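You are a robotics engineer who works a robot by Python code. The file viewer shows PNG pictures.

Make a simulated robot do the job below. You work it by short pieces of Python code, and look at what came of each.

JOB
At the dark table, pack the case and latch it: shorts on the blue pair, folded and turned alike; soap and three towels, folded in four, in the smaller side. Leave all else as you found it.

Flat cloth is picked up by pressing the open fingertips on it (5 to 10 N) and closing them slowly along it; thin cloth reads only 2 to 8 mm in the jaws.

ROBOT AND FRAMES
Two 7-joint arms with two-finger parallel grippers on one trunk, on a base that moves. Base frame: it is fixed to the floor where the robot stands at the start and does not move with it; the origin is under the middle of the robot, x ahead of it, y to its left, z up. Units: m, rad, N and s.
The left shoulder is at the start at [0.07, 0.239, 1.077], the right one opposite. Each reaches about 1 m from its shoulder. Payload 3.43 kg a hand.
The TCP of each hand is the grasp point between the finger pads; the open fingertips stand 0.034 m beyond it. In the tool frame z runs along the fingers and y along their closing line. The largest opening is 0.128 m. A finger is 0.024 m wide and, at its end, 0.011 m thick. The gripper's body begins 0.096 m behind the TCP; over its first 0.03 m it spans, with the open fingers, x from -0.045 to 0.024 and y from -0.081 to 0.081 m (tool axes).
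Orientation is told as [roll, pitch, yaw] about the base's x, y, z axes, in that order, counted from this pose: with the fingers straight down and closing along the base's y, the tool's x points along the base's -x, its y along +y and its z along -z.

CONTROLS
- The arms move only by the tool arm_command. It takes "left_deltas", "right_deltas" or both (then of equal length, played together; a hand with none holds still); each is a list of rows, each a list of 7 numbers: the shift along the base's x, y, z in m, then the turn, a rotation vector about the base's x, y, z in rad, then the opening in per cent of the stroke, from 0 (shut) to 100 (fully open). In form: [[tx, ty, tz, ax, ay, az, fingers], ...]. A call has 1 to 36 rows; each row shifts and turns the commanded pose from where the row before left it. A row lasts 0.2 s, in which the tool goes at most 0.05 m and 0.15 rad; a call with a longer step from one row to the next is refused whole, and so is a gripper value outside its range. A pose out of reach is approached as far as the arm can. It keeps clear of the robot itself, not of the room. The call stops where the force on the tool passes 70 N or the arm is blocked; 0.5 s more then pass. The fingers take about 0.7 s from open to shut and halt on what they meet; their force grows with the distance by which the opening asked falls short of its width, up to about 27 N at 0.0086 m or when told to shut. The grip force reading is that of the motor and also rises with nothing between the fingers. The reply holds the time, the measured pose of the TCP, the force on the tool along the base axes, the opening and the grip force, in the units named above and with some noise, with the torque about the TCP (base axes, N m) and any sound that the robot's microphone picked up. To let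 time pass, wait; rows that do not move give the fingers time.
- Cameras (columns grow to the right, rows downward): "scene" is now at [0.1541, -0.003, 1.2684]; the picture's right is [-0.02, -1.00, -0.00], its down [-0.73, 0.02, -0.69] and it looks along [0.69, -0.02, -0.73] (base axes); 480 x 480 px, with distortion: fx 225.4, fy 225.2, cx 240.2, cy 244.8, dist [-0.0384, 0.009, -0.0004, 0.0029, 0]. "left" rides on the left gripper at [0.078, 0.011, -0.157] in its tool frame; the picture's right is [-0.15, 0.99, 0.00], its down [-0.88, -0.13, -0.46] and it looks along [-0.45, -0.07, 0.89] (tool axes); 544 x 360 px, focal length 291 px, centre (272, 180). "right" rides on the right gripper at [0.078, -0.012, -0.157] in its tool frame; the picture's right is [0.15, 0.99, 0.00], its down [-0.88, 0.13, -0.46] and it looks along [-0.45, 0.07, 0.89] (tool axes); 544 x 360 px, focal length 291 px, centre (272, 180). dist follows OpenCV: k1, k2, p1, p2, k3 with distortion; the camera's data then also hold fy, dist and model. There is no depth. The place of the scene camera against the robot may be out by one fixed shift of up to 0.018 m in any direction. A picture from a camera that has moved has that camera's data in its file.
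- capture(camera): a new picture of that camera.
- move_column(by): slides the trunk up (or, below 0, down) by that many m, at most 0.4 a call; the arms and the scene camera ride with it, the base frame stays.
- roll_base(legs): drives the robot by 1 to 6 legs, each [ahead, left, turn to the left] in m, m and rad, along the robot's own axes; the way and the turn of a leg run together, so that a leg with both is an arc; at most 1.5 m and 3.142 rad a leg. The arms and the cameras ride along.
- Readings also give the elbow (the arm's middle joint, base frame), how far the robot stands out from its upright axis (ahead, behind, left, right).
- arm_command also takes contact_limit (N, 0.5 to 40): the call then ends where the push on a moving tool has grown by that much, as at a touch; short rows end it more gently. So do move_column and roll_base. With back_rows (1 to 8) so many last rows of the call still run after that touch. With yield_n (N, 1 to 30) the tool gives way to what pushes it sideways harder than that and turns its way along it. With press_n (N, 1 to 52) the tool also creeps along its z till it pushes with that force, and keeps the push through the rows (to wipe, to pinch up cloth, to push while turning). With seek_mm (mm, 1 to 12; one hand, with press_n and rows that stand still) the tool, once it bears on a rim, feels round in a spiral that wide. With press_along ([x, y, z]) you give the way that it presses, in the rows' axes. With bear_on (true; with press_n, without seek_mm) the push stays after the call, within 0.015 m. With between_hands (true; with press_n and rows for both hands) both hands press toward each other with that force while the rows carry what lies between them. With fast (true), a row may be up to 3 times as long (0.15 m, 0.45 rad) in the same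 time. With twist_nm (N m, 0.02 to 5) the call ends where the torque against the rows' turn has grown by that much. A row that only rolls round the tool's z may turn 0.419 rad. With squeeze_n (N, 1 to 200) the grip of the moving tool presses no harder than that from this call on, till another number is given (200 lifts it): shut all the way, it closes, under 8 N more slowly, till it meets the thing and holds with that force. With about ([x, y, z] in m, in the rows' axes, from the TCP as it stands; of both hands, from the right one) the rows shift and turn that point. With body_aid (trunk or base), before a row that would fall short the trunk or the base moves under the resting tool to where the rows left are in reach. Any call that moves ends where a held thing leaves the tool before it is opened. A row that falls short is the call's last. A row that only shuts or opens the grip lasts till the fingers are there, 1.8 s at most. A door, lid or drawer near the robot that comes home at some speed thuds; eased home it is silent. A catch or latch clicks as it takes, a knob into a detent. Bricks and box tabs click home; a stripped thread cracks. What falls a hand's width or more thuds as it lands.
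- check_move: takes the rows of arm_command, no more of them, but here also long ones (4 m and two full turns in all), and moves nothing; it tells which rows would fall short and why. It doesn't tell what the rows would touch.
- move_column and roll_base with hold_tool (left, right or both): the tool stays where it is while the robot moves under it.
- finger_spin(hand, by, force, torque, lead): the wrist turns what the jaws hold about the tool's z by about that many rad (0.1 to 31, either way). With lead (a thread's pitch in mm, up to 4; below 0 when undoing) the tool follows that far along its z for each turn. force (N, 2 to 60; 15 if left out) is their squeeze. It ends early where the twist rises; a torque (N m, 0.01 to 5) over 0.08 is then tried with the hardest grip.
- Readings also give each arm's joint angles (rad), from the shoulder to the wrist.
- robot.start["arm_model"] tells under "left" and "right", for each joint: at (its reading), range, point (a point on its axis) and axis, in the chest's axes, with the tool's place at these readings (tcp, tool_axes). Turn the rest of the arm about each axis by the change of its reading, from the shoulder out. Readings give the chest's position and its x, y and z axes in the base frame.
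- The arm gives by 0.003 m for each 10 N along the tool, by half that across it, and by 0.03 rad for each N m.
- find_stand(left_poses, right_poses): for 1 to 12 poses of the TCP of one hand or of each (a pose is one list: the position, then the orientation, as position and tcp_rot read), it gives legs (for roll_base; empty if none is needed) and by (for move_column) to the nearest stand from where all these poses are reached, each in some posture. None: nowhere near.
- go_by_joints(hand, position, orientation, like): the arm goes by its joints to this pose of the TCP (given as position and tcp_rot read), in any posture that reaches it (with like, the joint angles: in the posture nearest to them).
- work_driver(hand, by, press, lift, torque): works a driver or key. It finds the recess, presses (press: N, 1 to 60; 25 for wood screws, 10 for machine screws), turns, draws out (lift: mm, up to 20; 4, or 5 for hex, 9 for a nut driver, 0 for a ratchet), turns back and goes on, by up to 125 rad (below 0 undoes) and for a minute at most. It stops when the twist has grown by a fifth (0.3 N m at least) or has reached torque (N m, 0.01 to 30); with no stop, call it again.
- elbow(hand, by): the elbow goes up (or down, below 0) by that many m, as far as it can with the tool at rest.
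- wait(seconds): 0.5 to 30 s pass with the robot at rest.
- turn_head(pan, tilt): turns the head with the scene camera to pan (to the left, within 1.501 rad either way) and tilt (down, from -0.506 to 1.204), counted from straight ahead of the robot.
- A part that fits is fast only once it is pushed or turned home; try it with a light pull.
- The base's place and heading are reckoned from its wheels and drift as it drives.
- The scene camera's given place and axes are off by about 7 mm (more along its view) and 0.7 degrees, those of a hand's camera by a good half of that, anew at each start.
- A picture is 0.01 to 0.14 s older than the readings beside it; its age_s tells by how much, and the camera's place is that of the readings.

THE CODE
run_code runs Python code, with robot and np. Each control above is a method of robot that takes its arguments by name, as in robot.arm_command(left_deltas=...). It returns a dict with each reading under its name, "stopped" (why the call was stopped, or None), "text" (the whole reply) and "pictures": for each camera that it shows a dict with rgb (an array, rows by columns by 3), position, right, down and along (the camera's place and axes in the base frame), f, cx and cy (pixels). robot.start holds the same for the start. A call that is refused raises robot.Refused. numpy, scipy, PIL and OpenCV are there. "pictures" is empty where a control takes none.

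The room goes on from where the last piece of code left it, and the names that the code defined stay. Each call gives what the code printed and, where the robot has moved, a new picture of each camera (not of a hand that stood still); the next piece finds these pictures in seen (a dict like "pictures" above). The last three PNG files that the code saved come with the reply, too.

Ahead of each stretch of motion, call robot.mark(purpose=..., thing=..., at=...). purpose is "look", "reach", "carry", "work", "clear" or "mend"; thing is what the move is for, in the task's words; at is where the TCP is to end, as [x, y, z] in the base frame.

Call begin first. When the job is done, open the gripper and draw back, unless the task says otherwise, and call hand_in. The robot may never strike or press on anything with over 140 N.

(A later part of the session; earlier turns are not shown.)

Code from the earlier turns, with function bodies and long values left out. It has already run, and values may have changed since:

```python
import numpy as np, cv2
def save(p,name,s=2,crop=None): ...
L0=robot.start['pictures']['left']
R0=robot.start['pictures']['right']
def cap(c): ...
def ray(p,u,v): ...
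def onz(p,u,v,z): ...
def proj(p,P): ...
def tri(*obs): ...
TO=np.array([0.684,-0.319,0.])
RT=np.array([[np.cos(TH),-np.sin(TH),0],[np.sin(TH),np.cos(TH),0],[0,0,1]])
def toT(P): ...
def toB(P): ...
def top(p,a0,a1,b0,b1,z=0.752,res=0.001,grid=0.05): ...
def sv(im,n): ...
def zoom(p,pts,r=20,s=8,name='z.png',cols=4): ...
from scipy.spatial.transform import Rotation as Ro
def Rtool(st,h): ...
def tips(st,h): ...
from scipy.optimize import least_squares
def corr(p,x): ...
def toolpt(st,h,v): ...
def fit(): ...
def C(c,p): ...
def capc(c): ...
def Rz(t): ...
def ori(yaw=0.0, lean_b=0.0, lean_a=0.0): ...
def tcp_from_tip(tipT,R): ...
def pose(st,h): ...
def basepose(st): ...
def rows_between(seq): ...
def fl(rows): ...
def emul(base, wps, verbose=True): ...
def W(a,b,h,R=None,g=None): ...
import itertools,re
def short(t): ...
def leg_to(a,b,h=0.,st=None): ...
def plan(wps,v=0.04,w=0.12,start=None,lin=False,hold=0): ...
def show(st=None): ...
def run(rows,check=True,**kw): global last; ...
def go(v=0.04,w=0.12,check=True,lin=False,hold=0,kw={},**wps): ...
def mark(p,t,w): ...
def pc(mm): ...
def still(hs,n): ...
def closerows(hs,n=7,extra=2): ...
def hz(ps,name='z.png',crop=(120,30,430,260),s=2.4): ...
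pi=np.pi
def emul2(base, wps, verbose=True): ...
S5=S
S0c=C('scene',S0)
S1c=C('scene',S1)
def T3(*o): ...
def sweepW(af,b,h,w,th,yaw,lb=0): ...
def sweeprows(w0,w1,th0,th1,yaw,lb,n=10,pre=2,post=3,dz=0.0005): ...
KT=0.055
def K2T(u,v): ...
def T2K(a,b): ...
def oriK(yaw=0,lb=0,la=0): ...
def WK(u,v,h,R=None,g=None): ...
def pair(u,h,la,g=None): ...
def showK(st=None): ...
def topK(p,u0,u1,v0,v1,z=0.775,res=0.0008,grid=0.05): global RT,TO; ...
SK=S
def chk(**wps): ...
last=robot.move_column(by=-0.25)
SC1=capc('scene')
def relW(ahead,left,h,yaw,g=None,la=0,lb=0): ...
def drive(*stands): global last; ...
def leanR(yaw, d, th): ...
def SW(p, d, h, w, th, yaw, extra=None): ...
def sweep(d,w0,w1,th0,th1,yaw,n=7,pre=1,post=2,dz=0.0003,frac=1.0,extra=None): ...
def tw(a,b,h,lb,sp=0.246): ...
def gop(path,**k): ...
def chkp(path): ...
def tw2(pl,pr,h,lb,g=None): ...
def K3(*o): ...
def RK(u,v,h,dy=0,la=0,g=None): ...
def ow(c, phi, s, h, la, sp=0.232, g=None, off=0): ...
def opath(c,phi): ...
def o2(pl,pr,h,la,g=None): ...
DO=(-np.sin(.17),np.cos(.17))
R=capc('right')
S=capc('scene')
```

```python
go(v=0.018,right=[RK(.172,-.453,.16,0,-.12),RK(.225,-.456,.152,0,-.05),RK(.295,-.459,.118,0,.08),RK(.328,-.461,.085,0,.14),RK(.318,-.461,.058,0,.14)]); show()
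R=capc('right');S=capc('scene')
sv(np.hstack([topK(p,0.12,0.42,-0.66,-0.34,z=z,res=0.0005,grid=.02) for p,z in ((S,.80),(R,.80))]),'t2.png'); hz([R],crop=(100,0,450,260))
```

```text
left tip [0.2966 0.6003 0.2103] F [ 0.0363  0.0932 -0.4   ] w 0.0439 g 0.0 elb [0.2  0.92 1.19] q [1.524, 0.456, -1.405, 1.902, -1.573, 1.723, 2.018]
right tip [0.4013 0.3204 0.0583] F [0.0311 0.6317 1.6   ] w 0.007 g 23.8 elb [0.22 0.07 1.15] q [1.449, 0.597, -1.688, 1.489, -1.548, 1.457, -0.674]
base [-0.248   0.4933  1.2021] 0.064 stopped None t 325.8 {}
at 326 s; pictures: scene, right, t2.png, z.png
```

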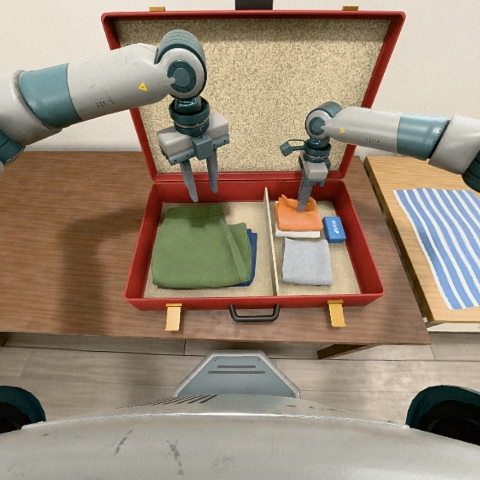

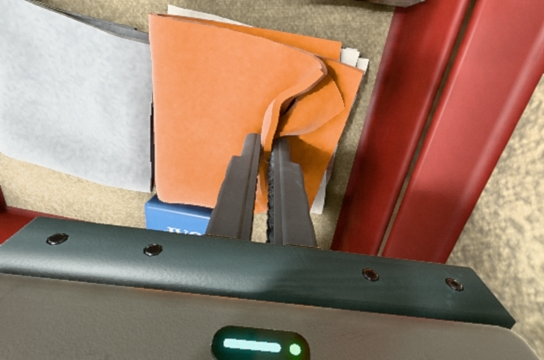

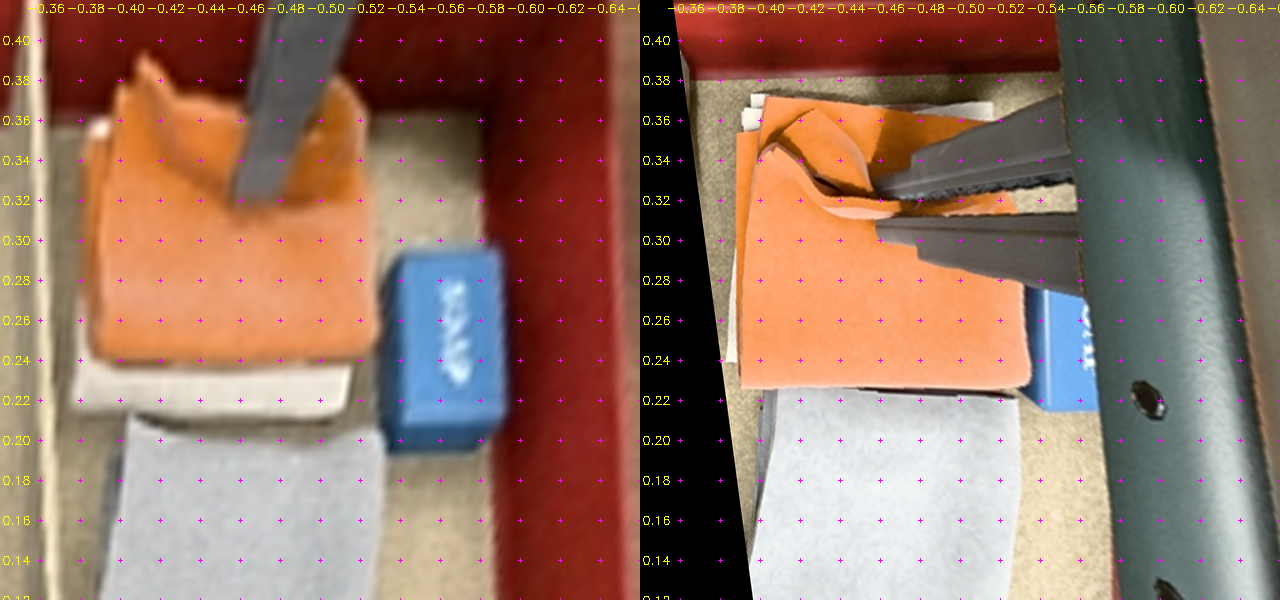

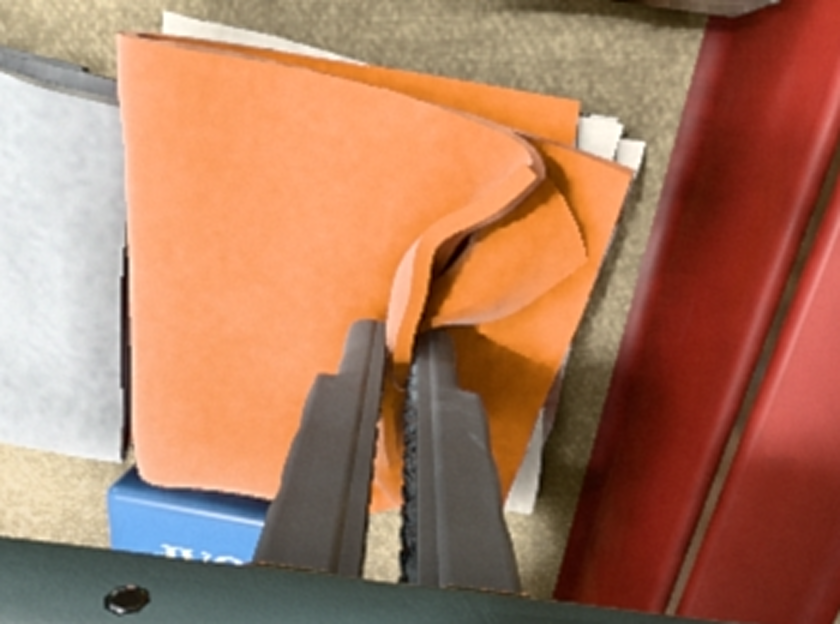

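```python
mark('clear','orange towel',RK(.24,-.46,.22))
go(right=[RK(.326,-.46,.066,0,.06,pc(40))],hold=2)
go(v=0.025,right=[RK(.33,-.46,.11,0,0),RK(.26,-.46,.22,0,0)]); show()
R=capc('right');S=capc('scene');L=capc('left')
sv(np.hstack([topK(p,0.02,0.42,-0.66,-0.34,z=z,res=0.0005,grid=.02) for p,z in ((S,.80),(R,.80))]),'t2.png'); hz([R,L],crop=(100,0,544,260),s=2)
SP=S
```

```text
extra {'left_mean force': [-0.07, 0.2, -0.38], 'right_mean force': [-0.49, 0.45, -0.59]}
left tip [0.2968 0.6002 0.2102] F [ 0.2226  0.0207 -0.4   ] w 0.0439 g 0.1 elb [0.19 0.92 1.19] q [1.527, 0.456, -1.403, 1.901, -1.567, 1.724, 2.016]
right tip [0.3438 0.3184 0.2203] F [-0.1397  1.02    0.    ] w 0.0399 g 0.1 elb [0.19 0.01 1.24] q [1.696, 0.742, -1.607, 1.895, -1.477, 1.585, -0.408]
base [-0.248   0.4933  1.1996] 0.064 stopped None t 328.7 {}
at 329 s; pictures: scene, right, t2.png, z.png
```

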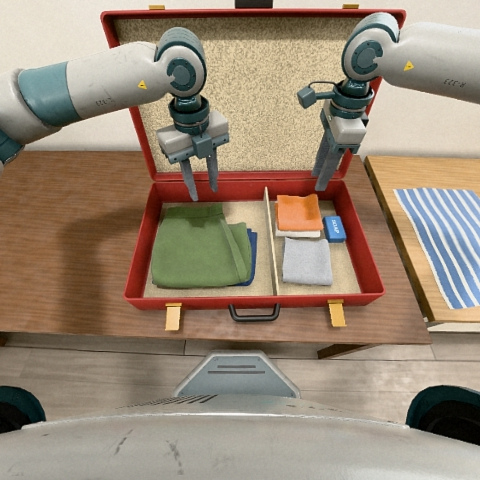

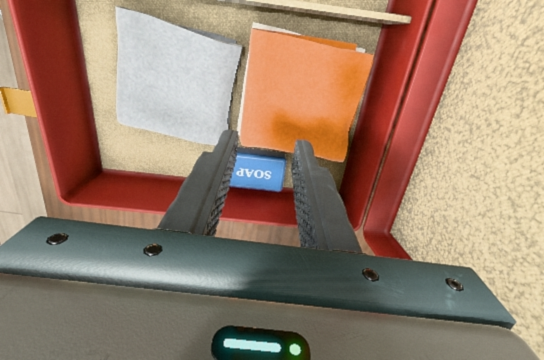

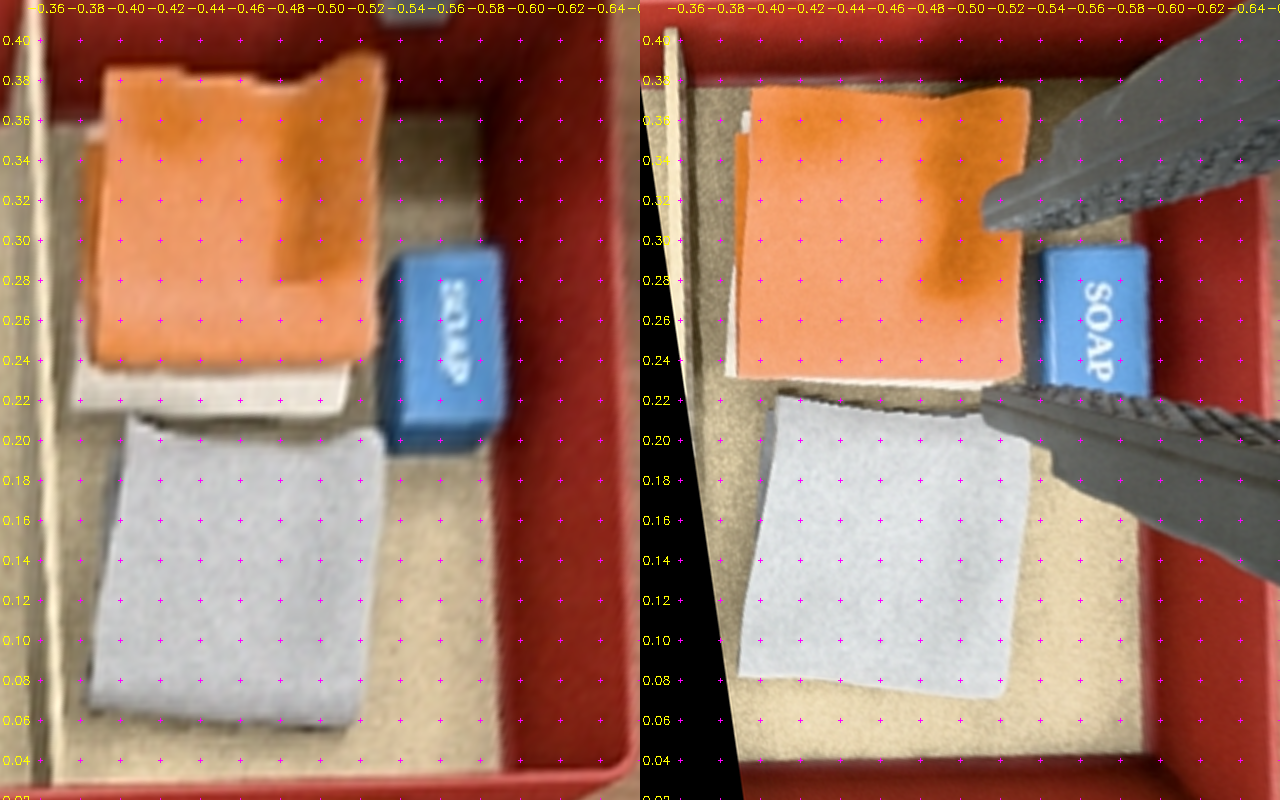

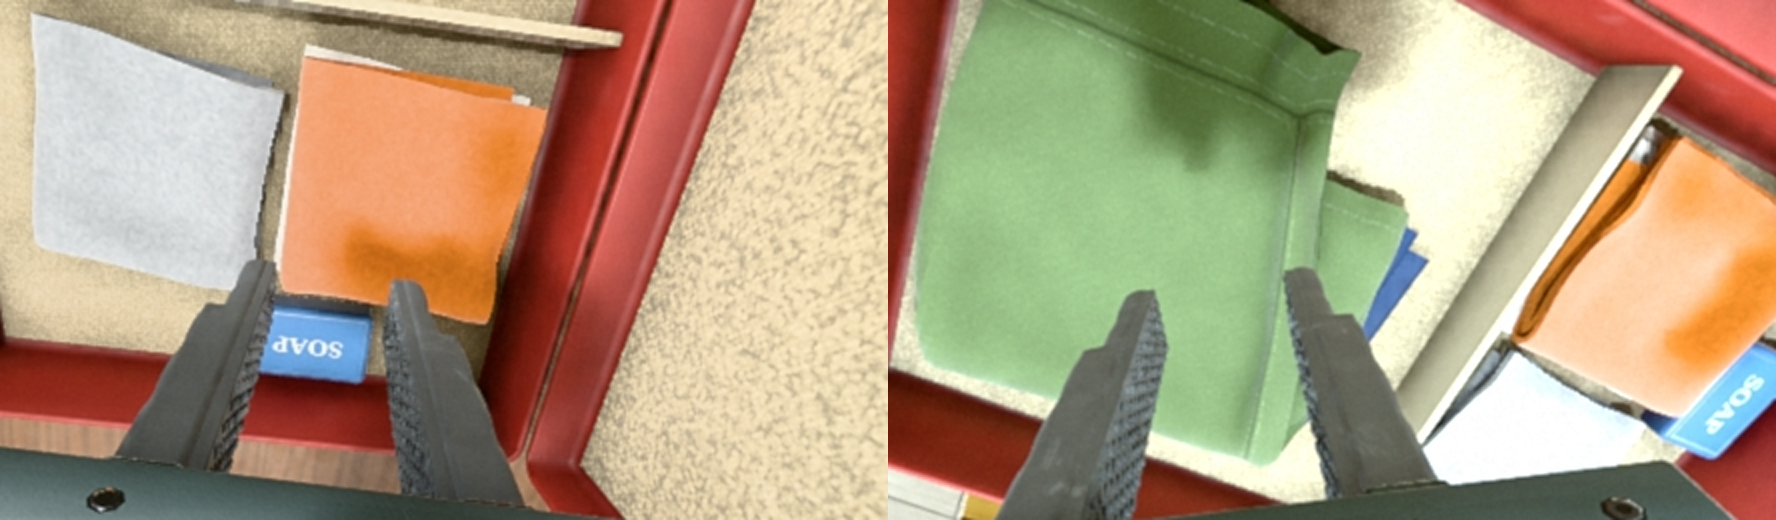

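```python
L0c=C('left',L0);R0c=C('right',R0)
zoom(None,[(SK,296,116),(SC1,228,12),(SP,253,6),(S5,364,4),(SK,231,119),(SC1,126,17),(SK,361,120),(SC1,328,14)],r=30,s=6,name='z1.png')
zoom(None,[(R0c,470,124),(L0c,62,77),(SC1,157,336),(SC1,325,326),(SP,173,316),(SP,337,313),(S0c,108,279),(S0c,255,229),(S1c,290,267),(S1c,470,333),(S5,360,269),(S5,459,226)],r=36,s=5,name='z2.png')
```

```text
at 329 s; pictures: z1.png, z2.png
```

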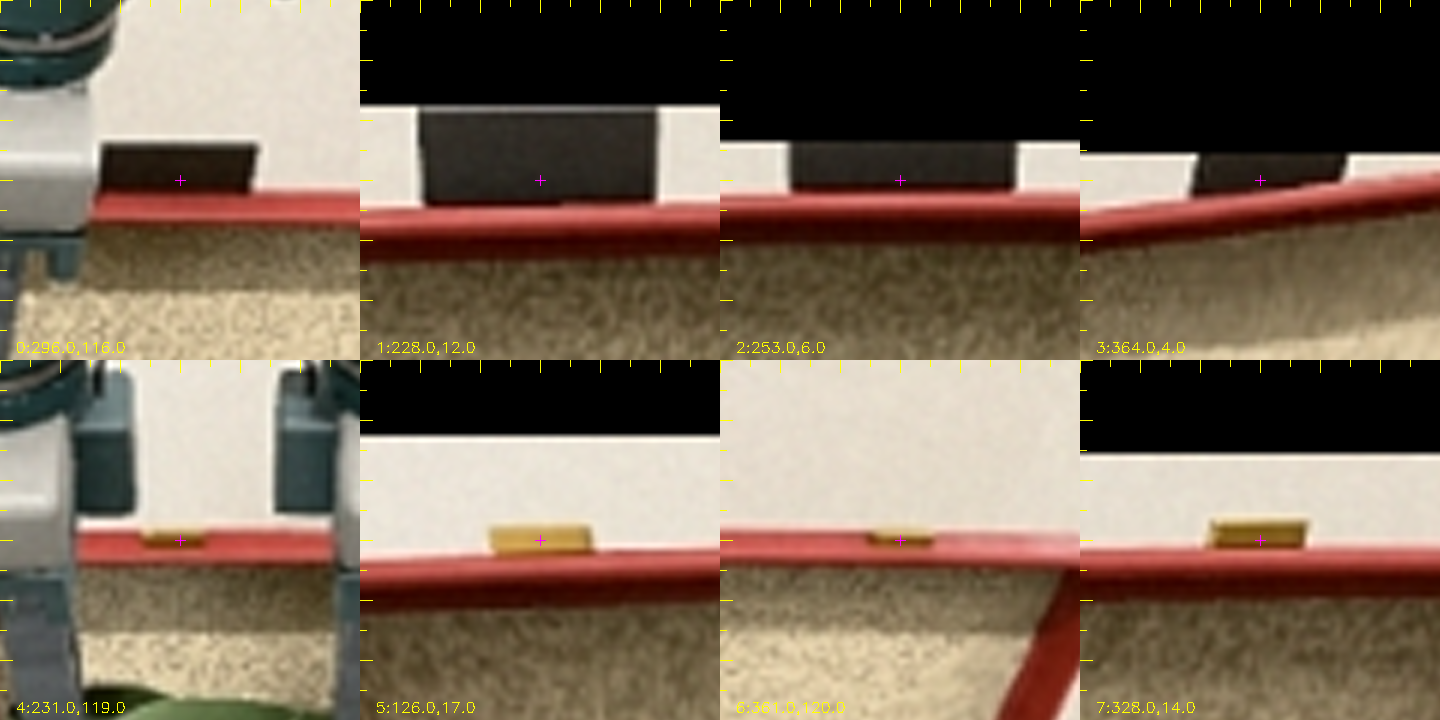

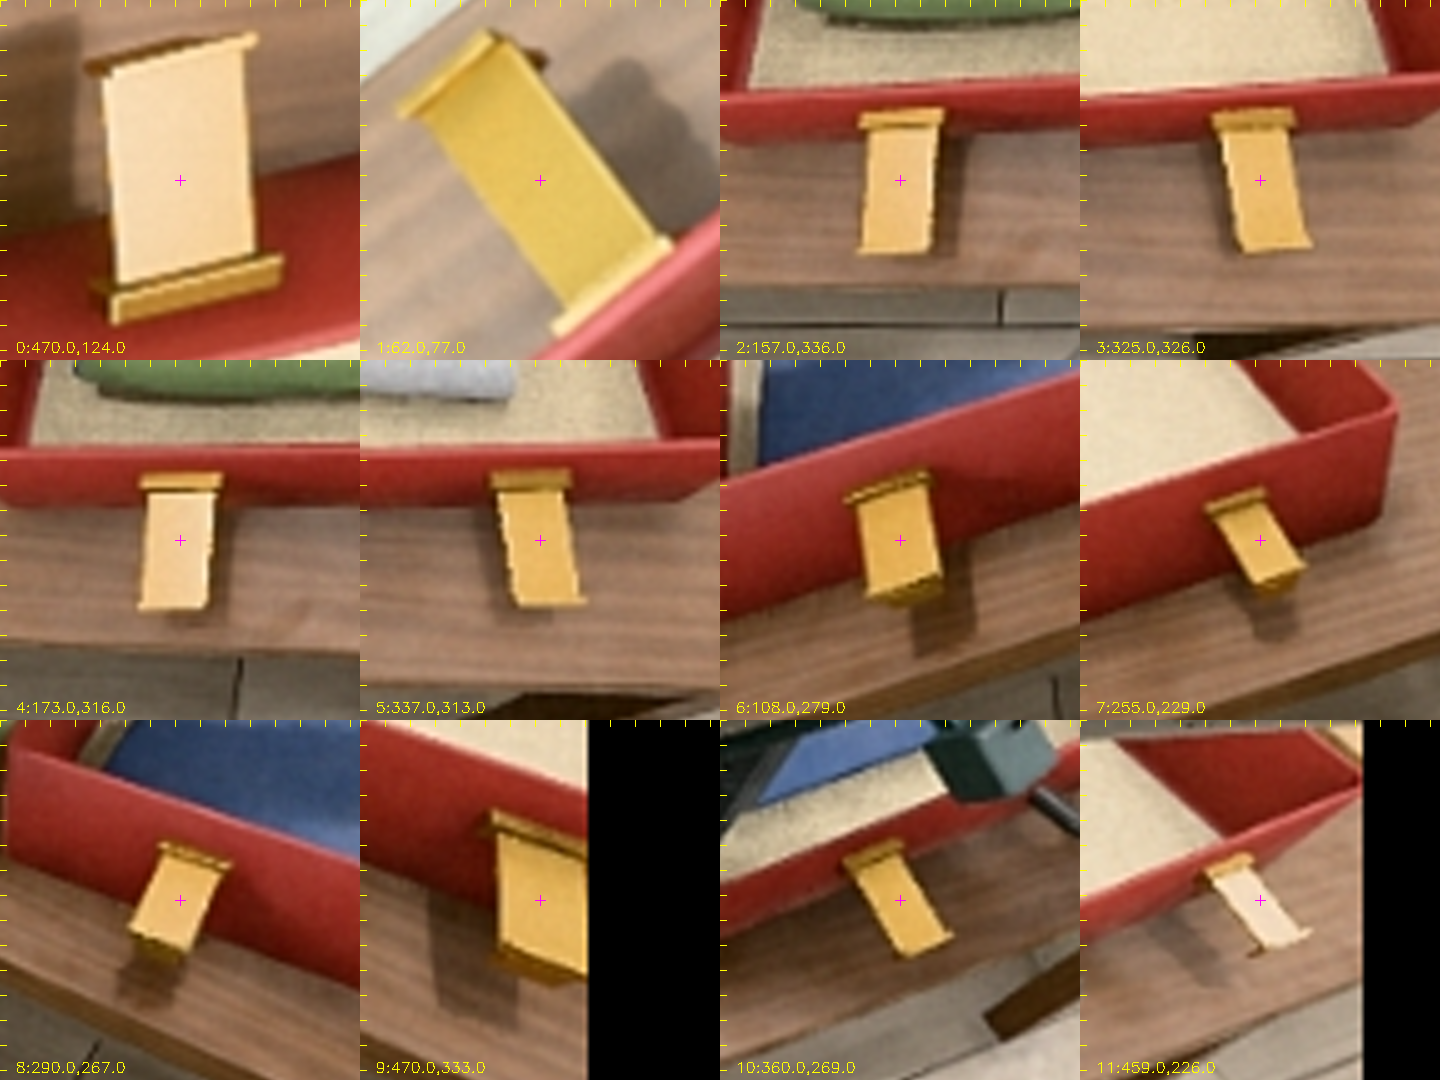

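```python
mark('look','case lid',np.array(last['right_position']))
last=robot.turn_head(pan=-0.03,tilt=0.62)
SQ=capc('scene'); save(SQ,'z1.png',2.6)
zoom(None,[(SK,197,316),(SK,380,313),(SK,206,222),(SK,353,222),(SK,193,121),(SK,398,125),(SC1,105,319),(SC1,373,303),(SC1,134,195),(SC1,329,188),(SC1,69,26),(SC1,383,20),(SP,125,298),(SP,384,294),(SP,154,183),(SP,342,181),(SP,103,16),(SP,405,14),(S0c,48,274),(S0c,282,201.5),(S0c,59,187),(S0c,231,150),(S0c,216,20),(S5,261,22)],r=12,s=10,name='z2.png',cols=6)
```

```text
at 330 s; pictures: scene, z1.png, z2.png
```

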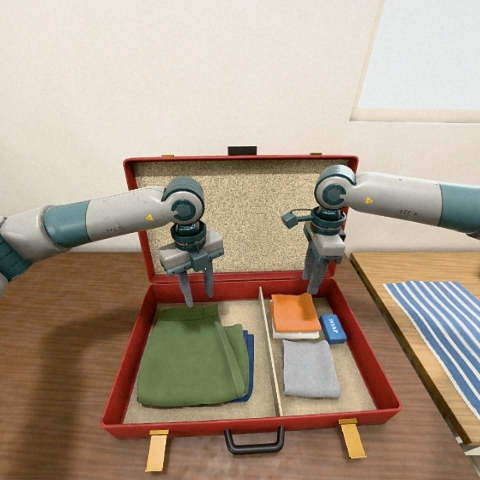

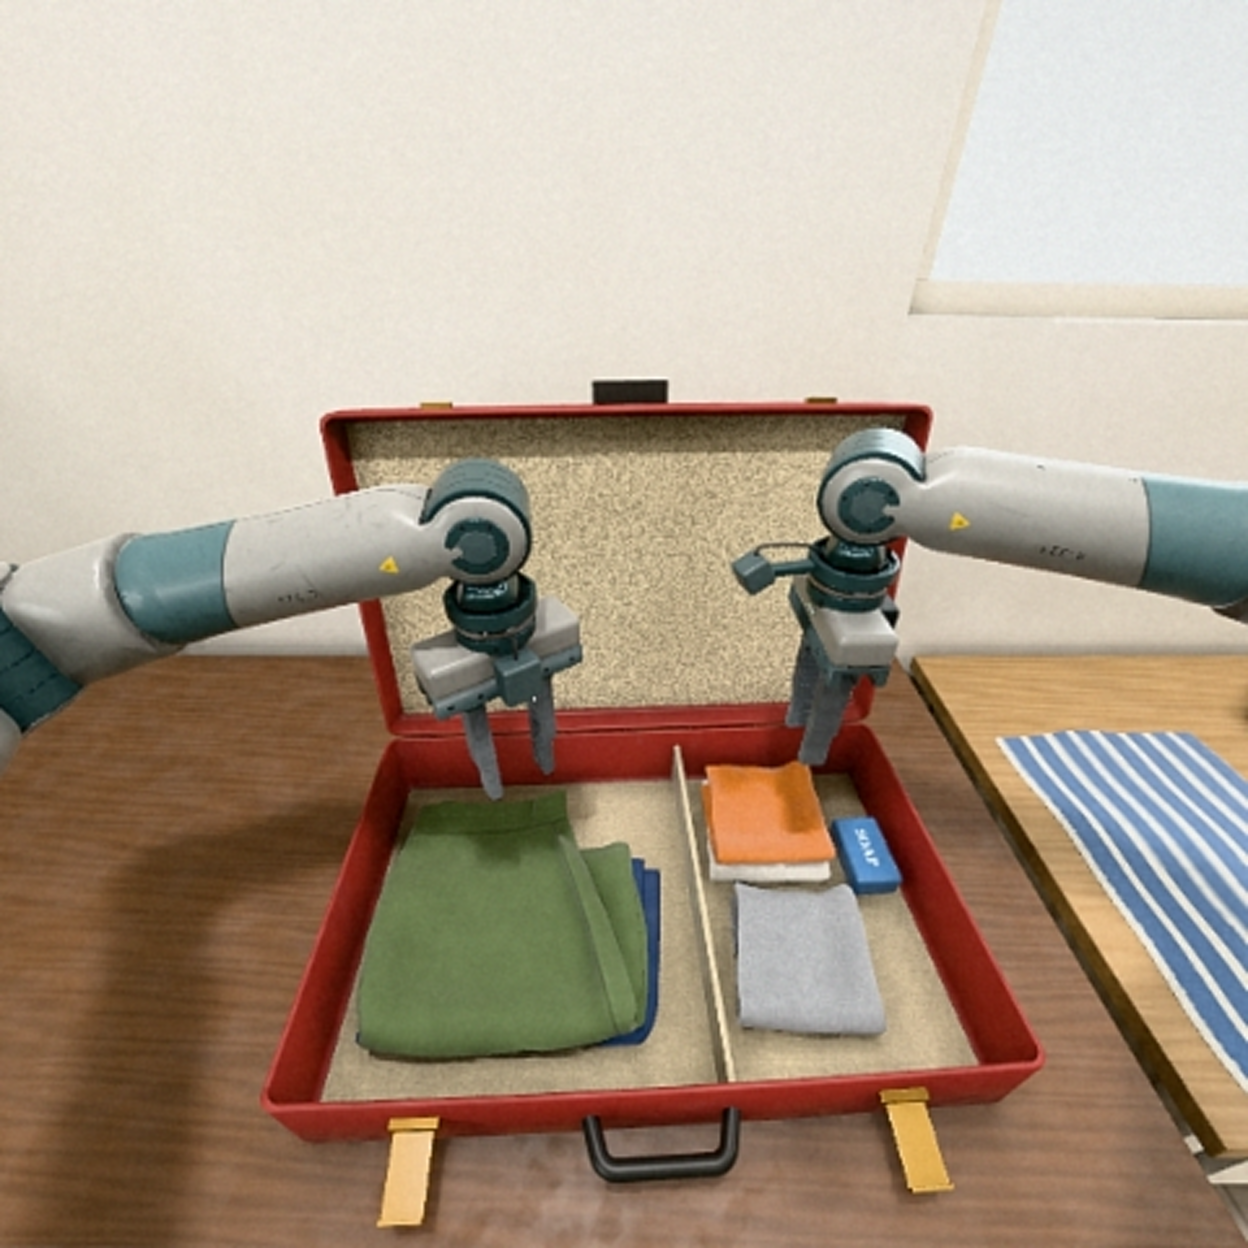

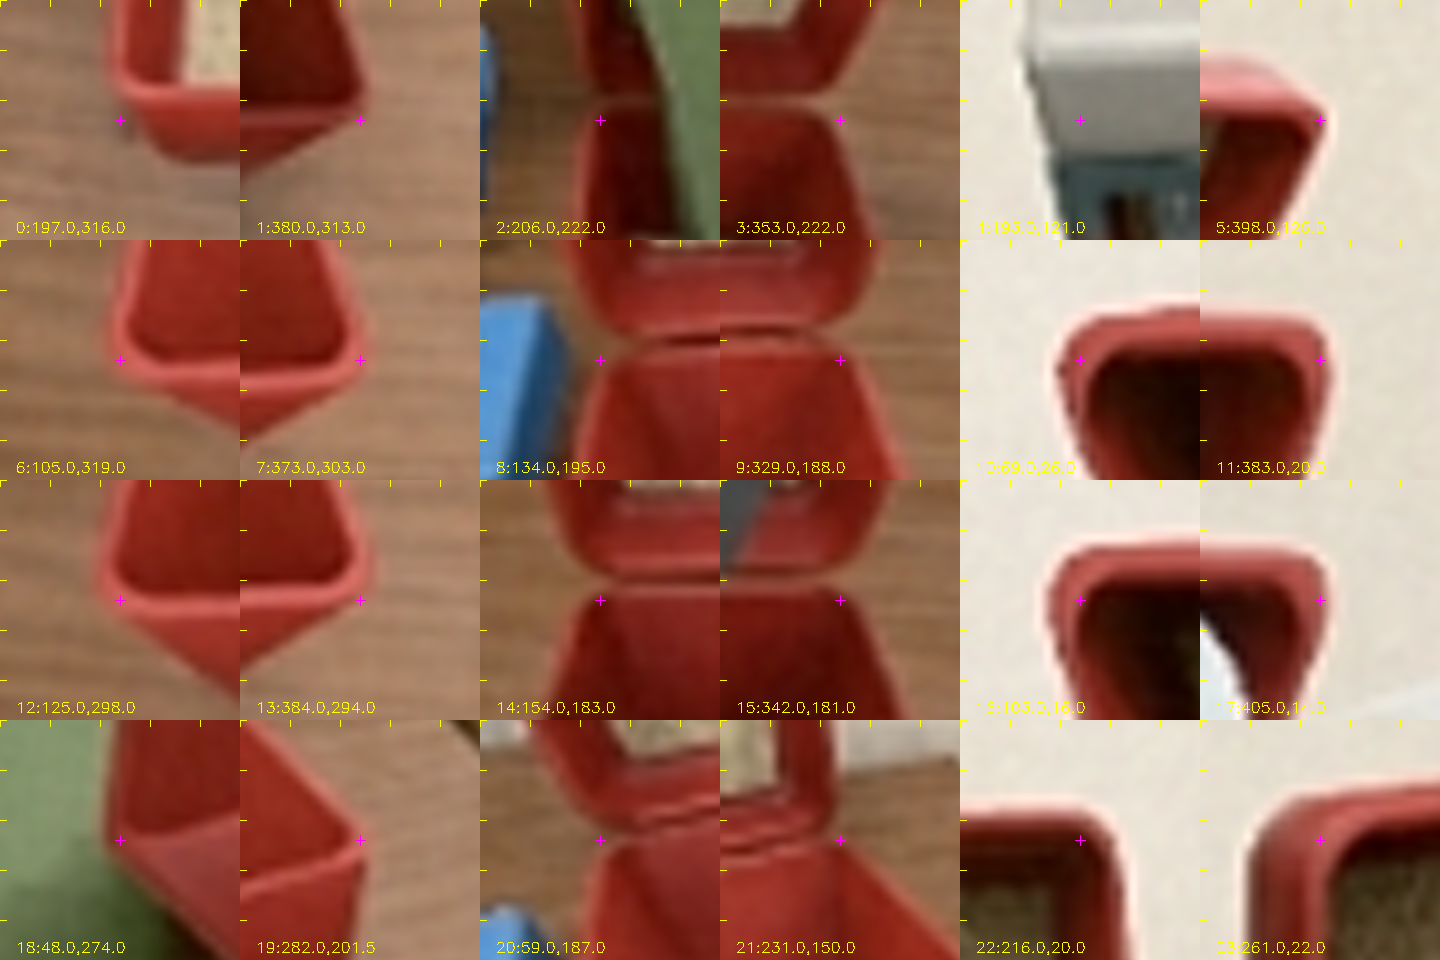

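```python
OBS={
 'K':[(SK,dict(FL=(197.7,313.3),FR=(379.5,311.8),BL=(205.6,220.8),BR=(351.7,221.3),LTR=(397.5,124.3),tabL=(282.7,110),tabR=(309,110.3)))],
 'C':[(SC1,dict(FL=(105.7,319.2),FR=(372.5,304),BL=(135.2,194.6),BR=(329.2,186.6),LTL=(69.3,24),LTR=(382.8,18),kL=(126,15),kR=(327.8,11),rtL=(321.5,340),rtR=(335.3,339),rhL=(317.3,316),rhR=(330.7,315.3)))],
 'P':[(SP,dict(FL=(124.4,297.6),FR=(383.7,292.7),BL=(153.7,182.5),BR=(342.2,180.4),LTL=(102.3,13.3),LTR=(404.3,11.3),rtL=(331.3,326),rtR=(346.3,325.3),rhL=(328.5,303),rhR=(341.5,302.7))),
      (SQ,dict(FL=(102.7,425),FR=(400,407.5),BL=(151,285.5),BR=(331.5,279.5),LTL=(125.5,160.5),LTR=(357,158),tabL=(228,146.3),tabR=(256.8,146),kL=(167.8,154.8),kR=(315.7,153)))],
 '0':[(S0c,dict(FL=(47.8,274.2),FR=(281.5,201.7),BL=(58.8,187.3),BR=(230.8,150.3),LTR=(217.7,19.2),kR=(181.5,15.5),rtL=(253.5,238.7),rtR=(264,234),rhL=(246,224.3),rhR=(255.3,221))),
      (L0c,dict(FR=(10,157.5),rtR=(33.8,62),rtL=(52.5,47),rhR=(67.5,102),rhL=(85.3,88))),
      (R0c,dict(rtR=(451,101.5),rtL=(485.5,95.5),rhR=(457.5,145),rhL=(485,138.3)))],
}
free=['tabL','tabR','kL','kR','rtL','rtR','rhL','rhR']
init=dict(tabL=(.5,-.275,1.27),tabR=(.5,-.355,1.27),kL=(.5,-.1,1.24),kR=(.5,-.53,1.24),rtL=(-.055,-.51,.82),rtR=(-.055,-.55,.82),rhL=(-.005,-.51,.825),rhR=(-.005,-.55,.825))
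keys=list(OBS)
def model(x):
    Wd,Dp,zr,ul,zl=x[:5]
    P=dict(FL=(0,0,zr),FR=(0,-Wd,zr),BL=(Dp,0,zr),BR=(Dp,-Wd,zr),LTL=(ul,0,zl),LTR=(ul,-Wd,zl))
    for i,n in enumerate(free): P[n]=x[5+3*i:8+3*i]
    return P
def res(x):
    P=model(x);out=[]
    for j,k in enumerate(keys):
        a0,b0,t=x[29+3*j:32+3*j]
        for p,d in OBS[k]:
            for n,uv in d.items():
                X=toB(np.array([a0,b0,0])+Rz(t)@np.array(P[n]))
                out+=list(proj(p,X)[0]-uv)
    out.append((x[2]-0.853)/0.002)
    return np.array(out)
x0=np.r_[.63,.388,.852,.49,1.235,np.ravel([init[n] for n in free]),[.058,.764,.055]*4]
sol=least_squares(res,x0,loss='soft_l1');x=sol.x
print('rms',np.sqrt(np.mean(sol.fun**2)),'max',np.abs(sol.fun).max()); print(x[:5]); 
for n in free: print(n,model(x)[n])
print(x[29:].reshape(4,3))
```

```text
rms 0.5386963493717467 max 1.8312404316735353
[0.6258 0.3891 0.8515 0.4682 1.2408]
tabL [ 0.4952 -0.2737  1.2649]
tabR [ 0.4923 -0.3519  1.2659]
kL [ 0.4783 -0.1129  1.2496]
kR [ 0.4859 -0.5158  1.2483]
rtL [-0.0656 -0.4966  0.8171]
rtR [-0.0668 -0.5324  0.8134]
rhL [-0.0126 -0.4979  0.8225]
rhR [-0.0127 -0.5301  0.8223]
[[0.0596 0.7607 0.0626]
 [0.0584 0.7612 0.06  ]
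 [0.0554 0.7712 0.0843]
 [0.0577 0.7623 0.0512]]
at 330 s; pictures: none, as the robot has not moved
```

```python
KO=np.array([0.0554,0.7712]);KT=0.082
def K2T(u,v): return KO+Rz(KT)[:2,:2]@np.array([u,v])
def T2K(a,b): return Rz(-KT)[:2,:2]@(np.array([a,b])-KO)
def KB(u,v,z): return toB([*K2T(u,v),z])
def BK(P): t=toT(P); return np.r_[T2K(*t[:2]),t[2]]
RKB=lambda: RT@Rz(KT)
def topK(p,u0,u1,v0,v1,z=0.775,res=0.0008,grid=0.05):
    global TO,RT
    sTO,sRT=TO,RT
    TO=toB([*KO,0]); RT=RT@Rz(KT)
    try: return top(p,u0,u1,v0,v1,z,res,grid)
    finally: TO,RT=sTO,sRT
HU,HZ=0.393,0.853
def lidW(al,psi,r=0.408,n=0.024,v=-0.313,g=None,side=1,pitch=0):
    al=np.radians(al); er=np.array([-np.cos(al),0,np.sin(al)]); en=np.array([np.sin(al),0,np.cos(al)]); ev=np.array([0,1.,0])
    z=-np.cos(psi)*er+np.sin(psi)*ev; x=side*(np.sin(psi)*er+np.cos(psi)*ev); y=np.cross(z,x)
    R=RKB()@Ro.from_rotvec([0,pitch,0]).as_matrix()@np.stack([x,y,z],1)
    p=np.array([HU,v,HZ])+r*er+n*en
    return (KB(*p)-R[:,2]*0.034,R,g)
sv(np.hstack([topK(p,-0.1,0.45,-0.68,0.03,z=.852,res=0.001) for p in (SP,R)]),'t2.png')
good=[]
for psi,u0,v0,cz in itertools.product((0.5,0.9,1.15),(-0.33,-0.40),(-0.15,-0.35),(1.2,1.3,1.4)):
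    Rw=[WK(.25,-.5,.22+cz-1.2,oriK(-pi/2)),lidW(90,psi,r=.46)]+[lidW(a,psi) for a in (101,85,70,55,40,25,12,0)]
    Lw=[WK(u0+.4,v0+.5,cz-.95,oriK(pi))]*len(Rw)
    t=emul((*K2T(u0,v0),KT,cz),dict(left=Lw,right=Rw),False)
    print(psi,u0,v0,cz,round(short(t),3),[m[0][0]+' '+m[1][:70] for m in re.findall(r'(left|right) hand would fall short: (.*?;)',t['text'])])
```

```text
0.5 -0.33 -0.15 1.2 0.113 ['r row 3, 4, 7, 8, 9, 10 (row 3: joint 6 at its end (1 is at the shoulder']
0.5 -0.33 -0.15 1.3 0.065 ['r row 3, 7, 8, 9, 10 (row 3: the arm is stretched;']
0.5 -0.33 -0.15 1.4 0.038 ['r row 3, 6, 7, 8, 9, 10 (row 3: the arm is stretched;']
0.5 -0.33 -0.35 1.2 0.011 ['r row 2, 3, 4, 7, 8, 9, 10 (row 2: the arm is stretched;']
0.5 -0.33 -0.35 1.3 0.079 ['r row 3, 4, 7, 8, 9, 10 (row 3: the arm is stretched;']
0.5 -0.33 -0.35 1.4 0.055 ['r row 3, 7, 8, 9, 10 (row 3: the arm is stretched;']
0.5 -0.4 -0.15 1.2 0.097 ['r row 2, 3, 4, 7, 8, 9, 10 (row 2: the arm is stretched;']
0.5 -0.4 -0.15 1.3 0.033 ['r row 2, 3, 4, 7, 8, 9, 10 (row 2: the arm is stretched;']
0.5 -0.4 -0.15 1.4 0.117 ['r row 3, 4, 7, 8, 9, 10 (row 3: the arm is stretched;']
0.5 -0.4 -0.35 1.2 0.113 ['r row 2, 3, 4, 7, 8, 9, 10 (row 2: the arm is stretched;']
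0.5 -0.4 -0.35 1.3 0.054 ['r row 2, 3, 4, 7, 8, 9, 10 (row 2: the arm is stretched;']
0.5 -0.4 -0.35 1.4 0.01 ['r row 2, 3, 4, 7, 8, 9, 10 (row 2: the arm is stretched;']
0.9 -0.33 -0.15 1.2 0.084 ['r row 3, 4, 7, 8, 9, 10 (row 3: the arm is stretched;']
0.9 -0.33 -0.15 1.3 0.046 ['r row 3, 7, 8, 9, 10 (row 3: the arm is stretched;']
0.9 -0.33 -0.15 1.4 0.033 ['r row 3, 7 (row 3: the arm is stretched;']
0.9 -0.33 -0.35 1.2 0.069 ['r row 3, 7, 8, 9, 10 (row 3: the arm is stretched;']
0.9 -0.33 -0.35 1.3 0.033 ['r row 3, 7, 8, 9, 10 (row 3: the arm is stretched;']
0.9 -0.33 -0.35 1.4 0.022 ['r row 3, 7, 8, 9 (row 3: the arm is stretched;']
0.9 -0.4 -0.15 1.2 0.089 ['r row 2, 3, 4, 8, 9, 10 (row 2: the arm is stretched;']
0.9 -0.4 -0.15 1.3 0.022 ['r row 2, 3, 4, 8 (row 2: the arm is stretched;']
0.9 -0.4 -0.15 1.4 0.115 ['r row 3, 4 (row 3: the arm is stretched;']
0.9 -0.4 -0.35 1.2 0.068 ['r row 2, 3, 4, 7, 8, 9, 10 (row 2: the arm is stretched;']
0.9 -0.4 -0.35 1.3 0.124 ['r row 3, 4, 7, 8, 9, 10 (row 3: the arm is stretched;']
0.9 -0.4 -0.35 1.4 0.104 ['r row 3, 4 (row 3: the arm is stretched;']
1.15 -0.33 -0.15 1.2 0.061 ['r row 3, 8, 9, 10 (row 3: the arm is stretched;']
1.15 -0.33 -0.15 1.3 0.034 ['r row 3, 10 (row 3: the arm is stretched;']
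1.15 -0.33 -0.15 1.4 0.031 ['r row 3, 10 (row 3: the arm is stretched;']
1.15 -0.33 -0.35 1.2 0.032 ['r row 3, 7, 8, 9, 10 (row 3: the arm is stretched;']
1.15 -0.33 -0.35 1.3 0.011 ['r row 3, 7, 8, 9, 10 (row 3: the arm is stretched;']
1.15 -0.33 -0.35 1.4 0.009 ['r row 3 (row 3: the arm is stretched;']
1.15 -0.4 -0.15 1.2 0.077 ['r row 2, 3, 4 (row 2: the arm is stretched;']
1.15 -0.4 -0.15 1.3 0.014 ['r row 2, 3, 4, 10 (row 2: the arm is stretched;']
1.15 -0.4 -0.15 1.4 0.117 ['r row 3, 4, 10 (row 3: the arm is stretched;']
1.15 -0.4 -0.35 1.2 0.025 ['r row 2, 3, 4, 8, 9, 10 (row 2: the arm is stretched;']
1.15 -0.4 -0.35 1.3 0.104 ['r row 3, 4 (row 3: the arm is stretched;']
1.15 -0.4 -0.35 1.4 0.094 ['r row 3, 4 (row 3: the arm is stretched;']
at 330 s; pictures: scene, t2.png
```

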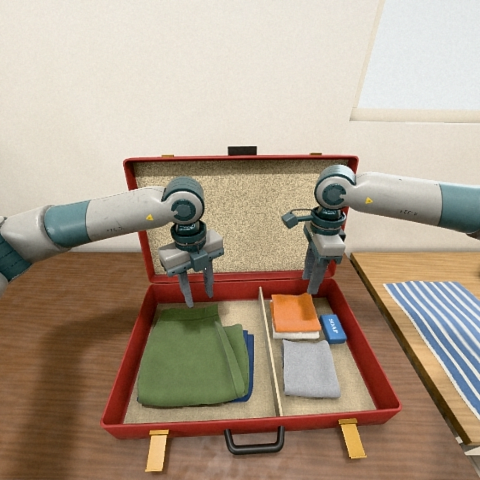

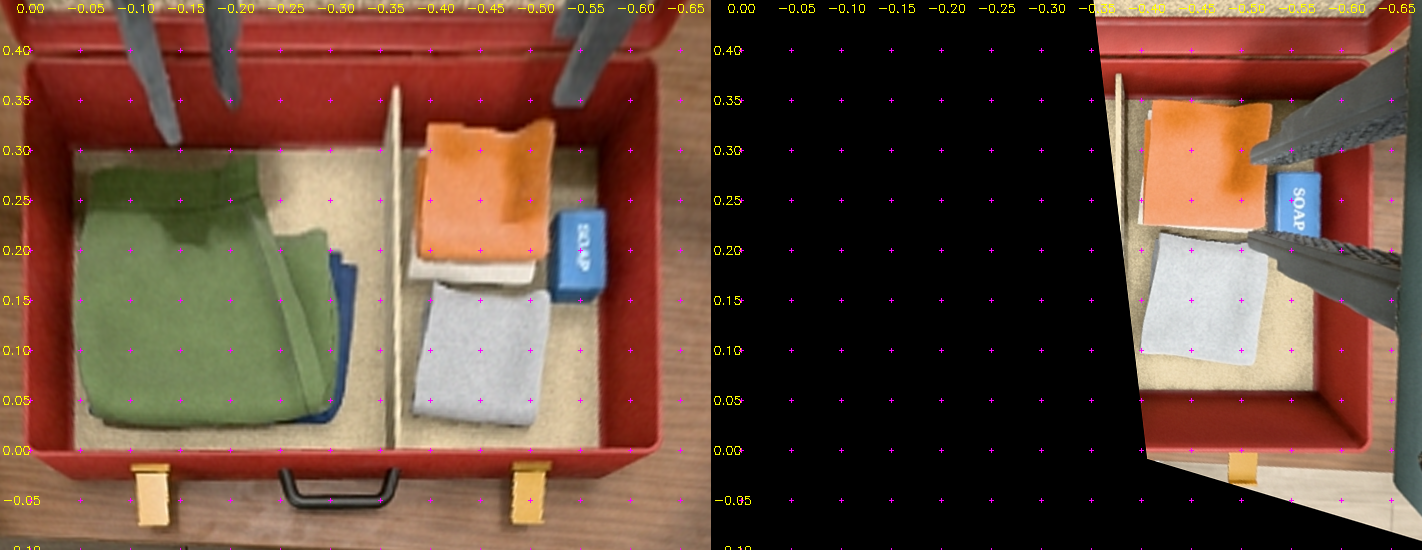

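```python
for psi,u0,v0,cz in itertools.product((0.9,1.0),(-0.285,-0.305),(-0.12,-0.22,-0.32),(1.40,1.45)):
    Rw=[WK(.25,-.5,.22+cz-1.2,oriK(-pi/2)),lidW(90,psi,r=.46,v=-.305)]+[lidW(a,psi,v=-.305) for a in (101,85,70,58,46,35,24,12,0)]
    Lw=[WK(u0+.4,v0+.5,cz-.95,oriK(pi))]*len(Rw)
    t=emul((*K2T(u0,v0),KT,cz),dict(left=Lw,right=Rw),False)
    print(psi,u0,v0,cz,round(short(t),3),[m[0][0]+' '+m[1][:80] for m in re.findall(r'(left|right) hand would fall short: (.*?;)',t['text'])])
```

```text
0.9 -0.285 -0.12 1.4 0.029 ['r row 7, 8, 9, 10 (row 7: joint 4 at its end (1 is at the shoulder);']
0.9 -0.285 -0.12 1.45 0.0 []
0.9 -0.285 -0.22 1.4 0.085 ['r row 7, 8, 9, 10, 11 (row 7: joint 4 at its end (1 is at the shoulder);']
0.9 -0.285 -0.22 1.45 0.062 ['r row 7, 8, 9, 10 (row 7: joint 4 at its end (1 is at the shoulder);']
0.9 -0.285 -0.32 1.4 0.089 ['r row 7, 8, 9, 10, 11 (row 7: joint 4 at its end (1 is at the shoulder);']
0.9 -0.285 -0.32 1.45 0.066 ['r row 7, 8, 9, 10 (row 7: joint 4 at its end (1 is at the shoulder);']
0.9 -0.305 -0.12 1.4 0.01 ['r row 3, 8, 9 (row 3: the arm is stretched;']
0.9 -0.305 -0.12 1.45 0.01 ['r row 3 (row 3: the arm is stretched;']
0.9 -0.305 -0.22 1.4 0.059 ['r row 7, 8, 9, 10, 11 (row 7: joint 4 at its end (1 is at the shoulder);']
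0.9 -0.305 -0.22 1.45 0.025 ['r row 7, 8, 9 (row 7: joint 4 at its end (1 is at the shoulder);']
0.9 -0.305 -0.32 1.4 0.063 ['r row 7, 8, 9, 10, 11 (row 7: joint 4 at its end (1 is at the shoulder);']
0.9 -0.305 -0.32 1.45 0.028 ['r row 7, 8, 9 (row 7: joint 4 at its end (1 is at the shoulder);']
1.0 -0.285 -0.12 1.4 0.101 ["r row 11 (row 11: the arm would meet the robot's body;"]
1.0 -0.285 -0.12 1.45 0.021 ['r row 10, 11 (row 10: joint 7 at its end (1 is at the shoulder);']
1.0 -0.285 -0.22 1.4 0.056 ['r row 7, 8, 9, 10, 11 (row 7: joint 4 at its end (1 is at the shoulder);']
1.0 -0.285 -0.22 1.45 0.103 ['r row 8 (row 8: joint 4 at its end (1 is at the shoulder);']
1.0 -0.285 -0.32 1.4 0.067 ['r row 7, 8, 9, 10, 11 (row 7: joint 4 at its end (1 is at the shoulder);']
1.0 -0.285 -0.32 1.45 0.026 ['r row 7, 8 (row 7: joint 4 at its end (1 is at the shoulder);']
1.0 -0.305 -0.12 1.4 0.009 ['r row 3, 11 (row 3: the arm is stretched;']
1.0 -0.305 -0.12 1.45 0.011 ['r row 3, 10, 11 (row 3: the arm is stretched;']
1.0 -0.305 -0.22 1.4 0.022 ['r row 7, 8, 9, 10 (row 7: joint 4 at its end (1 is at the shoulder);']
1.0 -0.305 -0.22 1.45 0.0 []
1.0 -0.305 -0.32 1.4 0.037 ['r row 7, 8, 9, 10 (row 7: joint 4 at its end (1 is at the shoulder);']
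1.0 -0.305 -0.32 1.45 0.0 []
at 330 s; pictures: scene
```

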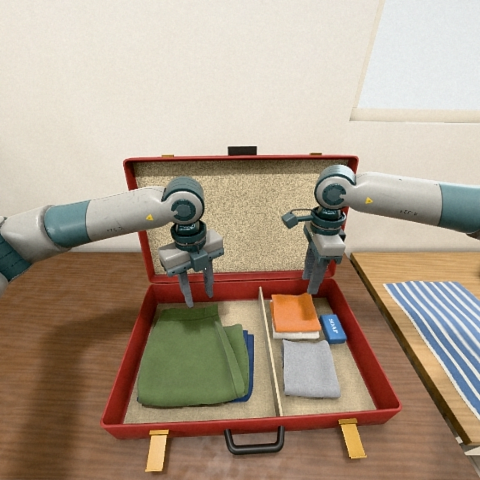

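```python
PS=0.9
for base,angs in [((-0.285,-0.2,1.39),(101,85,70,62)),((-0.60,-0.2,1.39),(62,50,38,25,12,0))]:
    Rw=[WK(base[0]+.55,-.5,.45,oriK(-pi/2))]+[lidW(a,PS,v=-.305) for a in angs]
    Lw=[WK(base[0]+.36,base[1]+.42,.38,oriK(pi))]*len(Rw)
    emul((*K2T(*base[:2]),KT,base[2]),dict(left=Lw,right=Rw))
mark('reach','case lid',lidW(101,PS,v=-.305))
last=robot.move_column(by=0.19)
drive((*K2T(-0.285,-0.2),KT)); show(); showK()
def back(w,d): return (w[0]-w[1][:,2]*d,w[1],w[2])
G=lidW(101,PS,v=-.305,g=pc(46))
go(v=0.035,left=[WK(.17,.05,.39,oriK(pi+.3)),WK(.075,.22,.38,oriK(pi),pc(10))],right=[back(lidW(84,.5,v=-.36,r=.46),.04),back(G,.075)]); show()
R=capc('right');S=capc('scene'); hz([R],crop=(0,0,544,360),s=2.2)
```

```text
(np.float64(-0.21226073952959357), np.float64(0.5485282044926411), 0.082, 1.39) every row is in reach
(np.float64(-0.5262023028064167), np.float64(0.5227271415822781), 0.082, 1.39) every row is in reach
left tip [0.3286 0.6635 0.4008] F [ 0.145   0.3728 -0.5   ] w 0.0439 g 0.1 elb [0.22 0.98 1.38] q [1.529, 0.456, -1.41, 1.904, -1.569, 1.717, 2.019]
right tip [0.3806 0.3828 0.4107] F [-0.3158  0.0156  0.1   ] w 0.0399 g 0.1 elb [0.23 0.08 1.44] q [1.703, 0.742, -1.62, 1.897, -1.473, 1.574, -0.408]
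base [-0.2137  0.5501  1.3912] 0.082 stopped None t 334.7 {}
left K [ 0.2635 -0.1297] 0.4008
right K [ 0.2923 -0.4137] 0.4107
left tip [0.1131 0.9984 0.3793] F [ 0.0051 -0.5385 -0.6   ] w 0.0092 g 0.0 elb [-0.15  1.22  1.39] q [1.372, 1.524, -1.311, 2.428, -1.532, 1.613, 0.908]
right tip [0.59   0.4536 0.538 ] F [ 0.2329 -1.0563 -0.5   ] w 0.0461 g 0.1 elb [0.3  0.24 1.42] q [1.614, 0.33, -1.257, 0.368, -0.935, 1.766, -1.285]
base [-0.2136  0.5503  1.3928] 0.083 stopped None t 338.8 {}
at 339 s; pictures: scene, right, left, z.png
```

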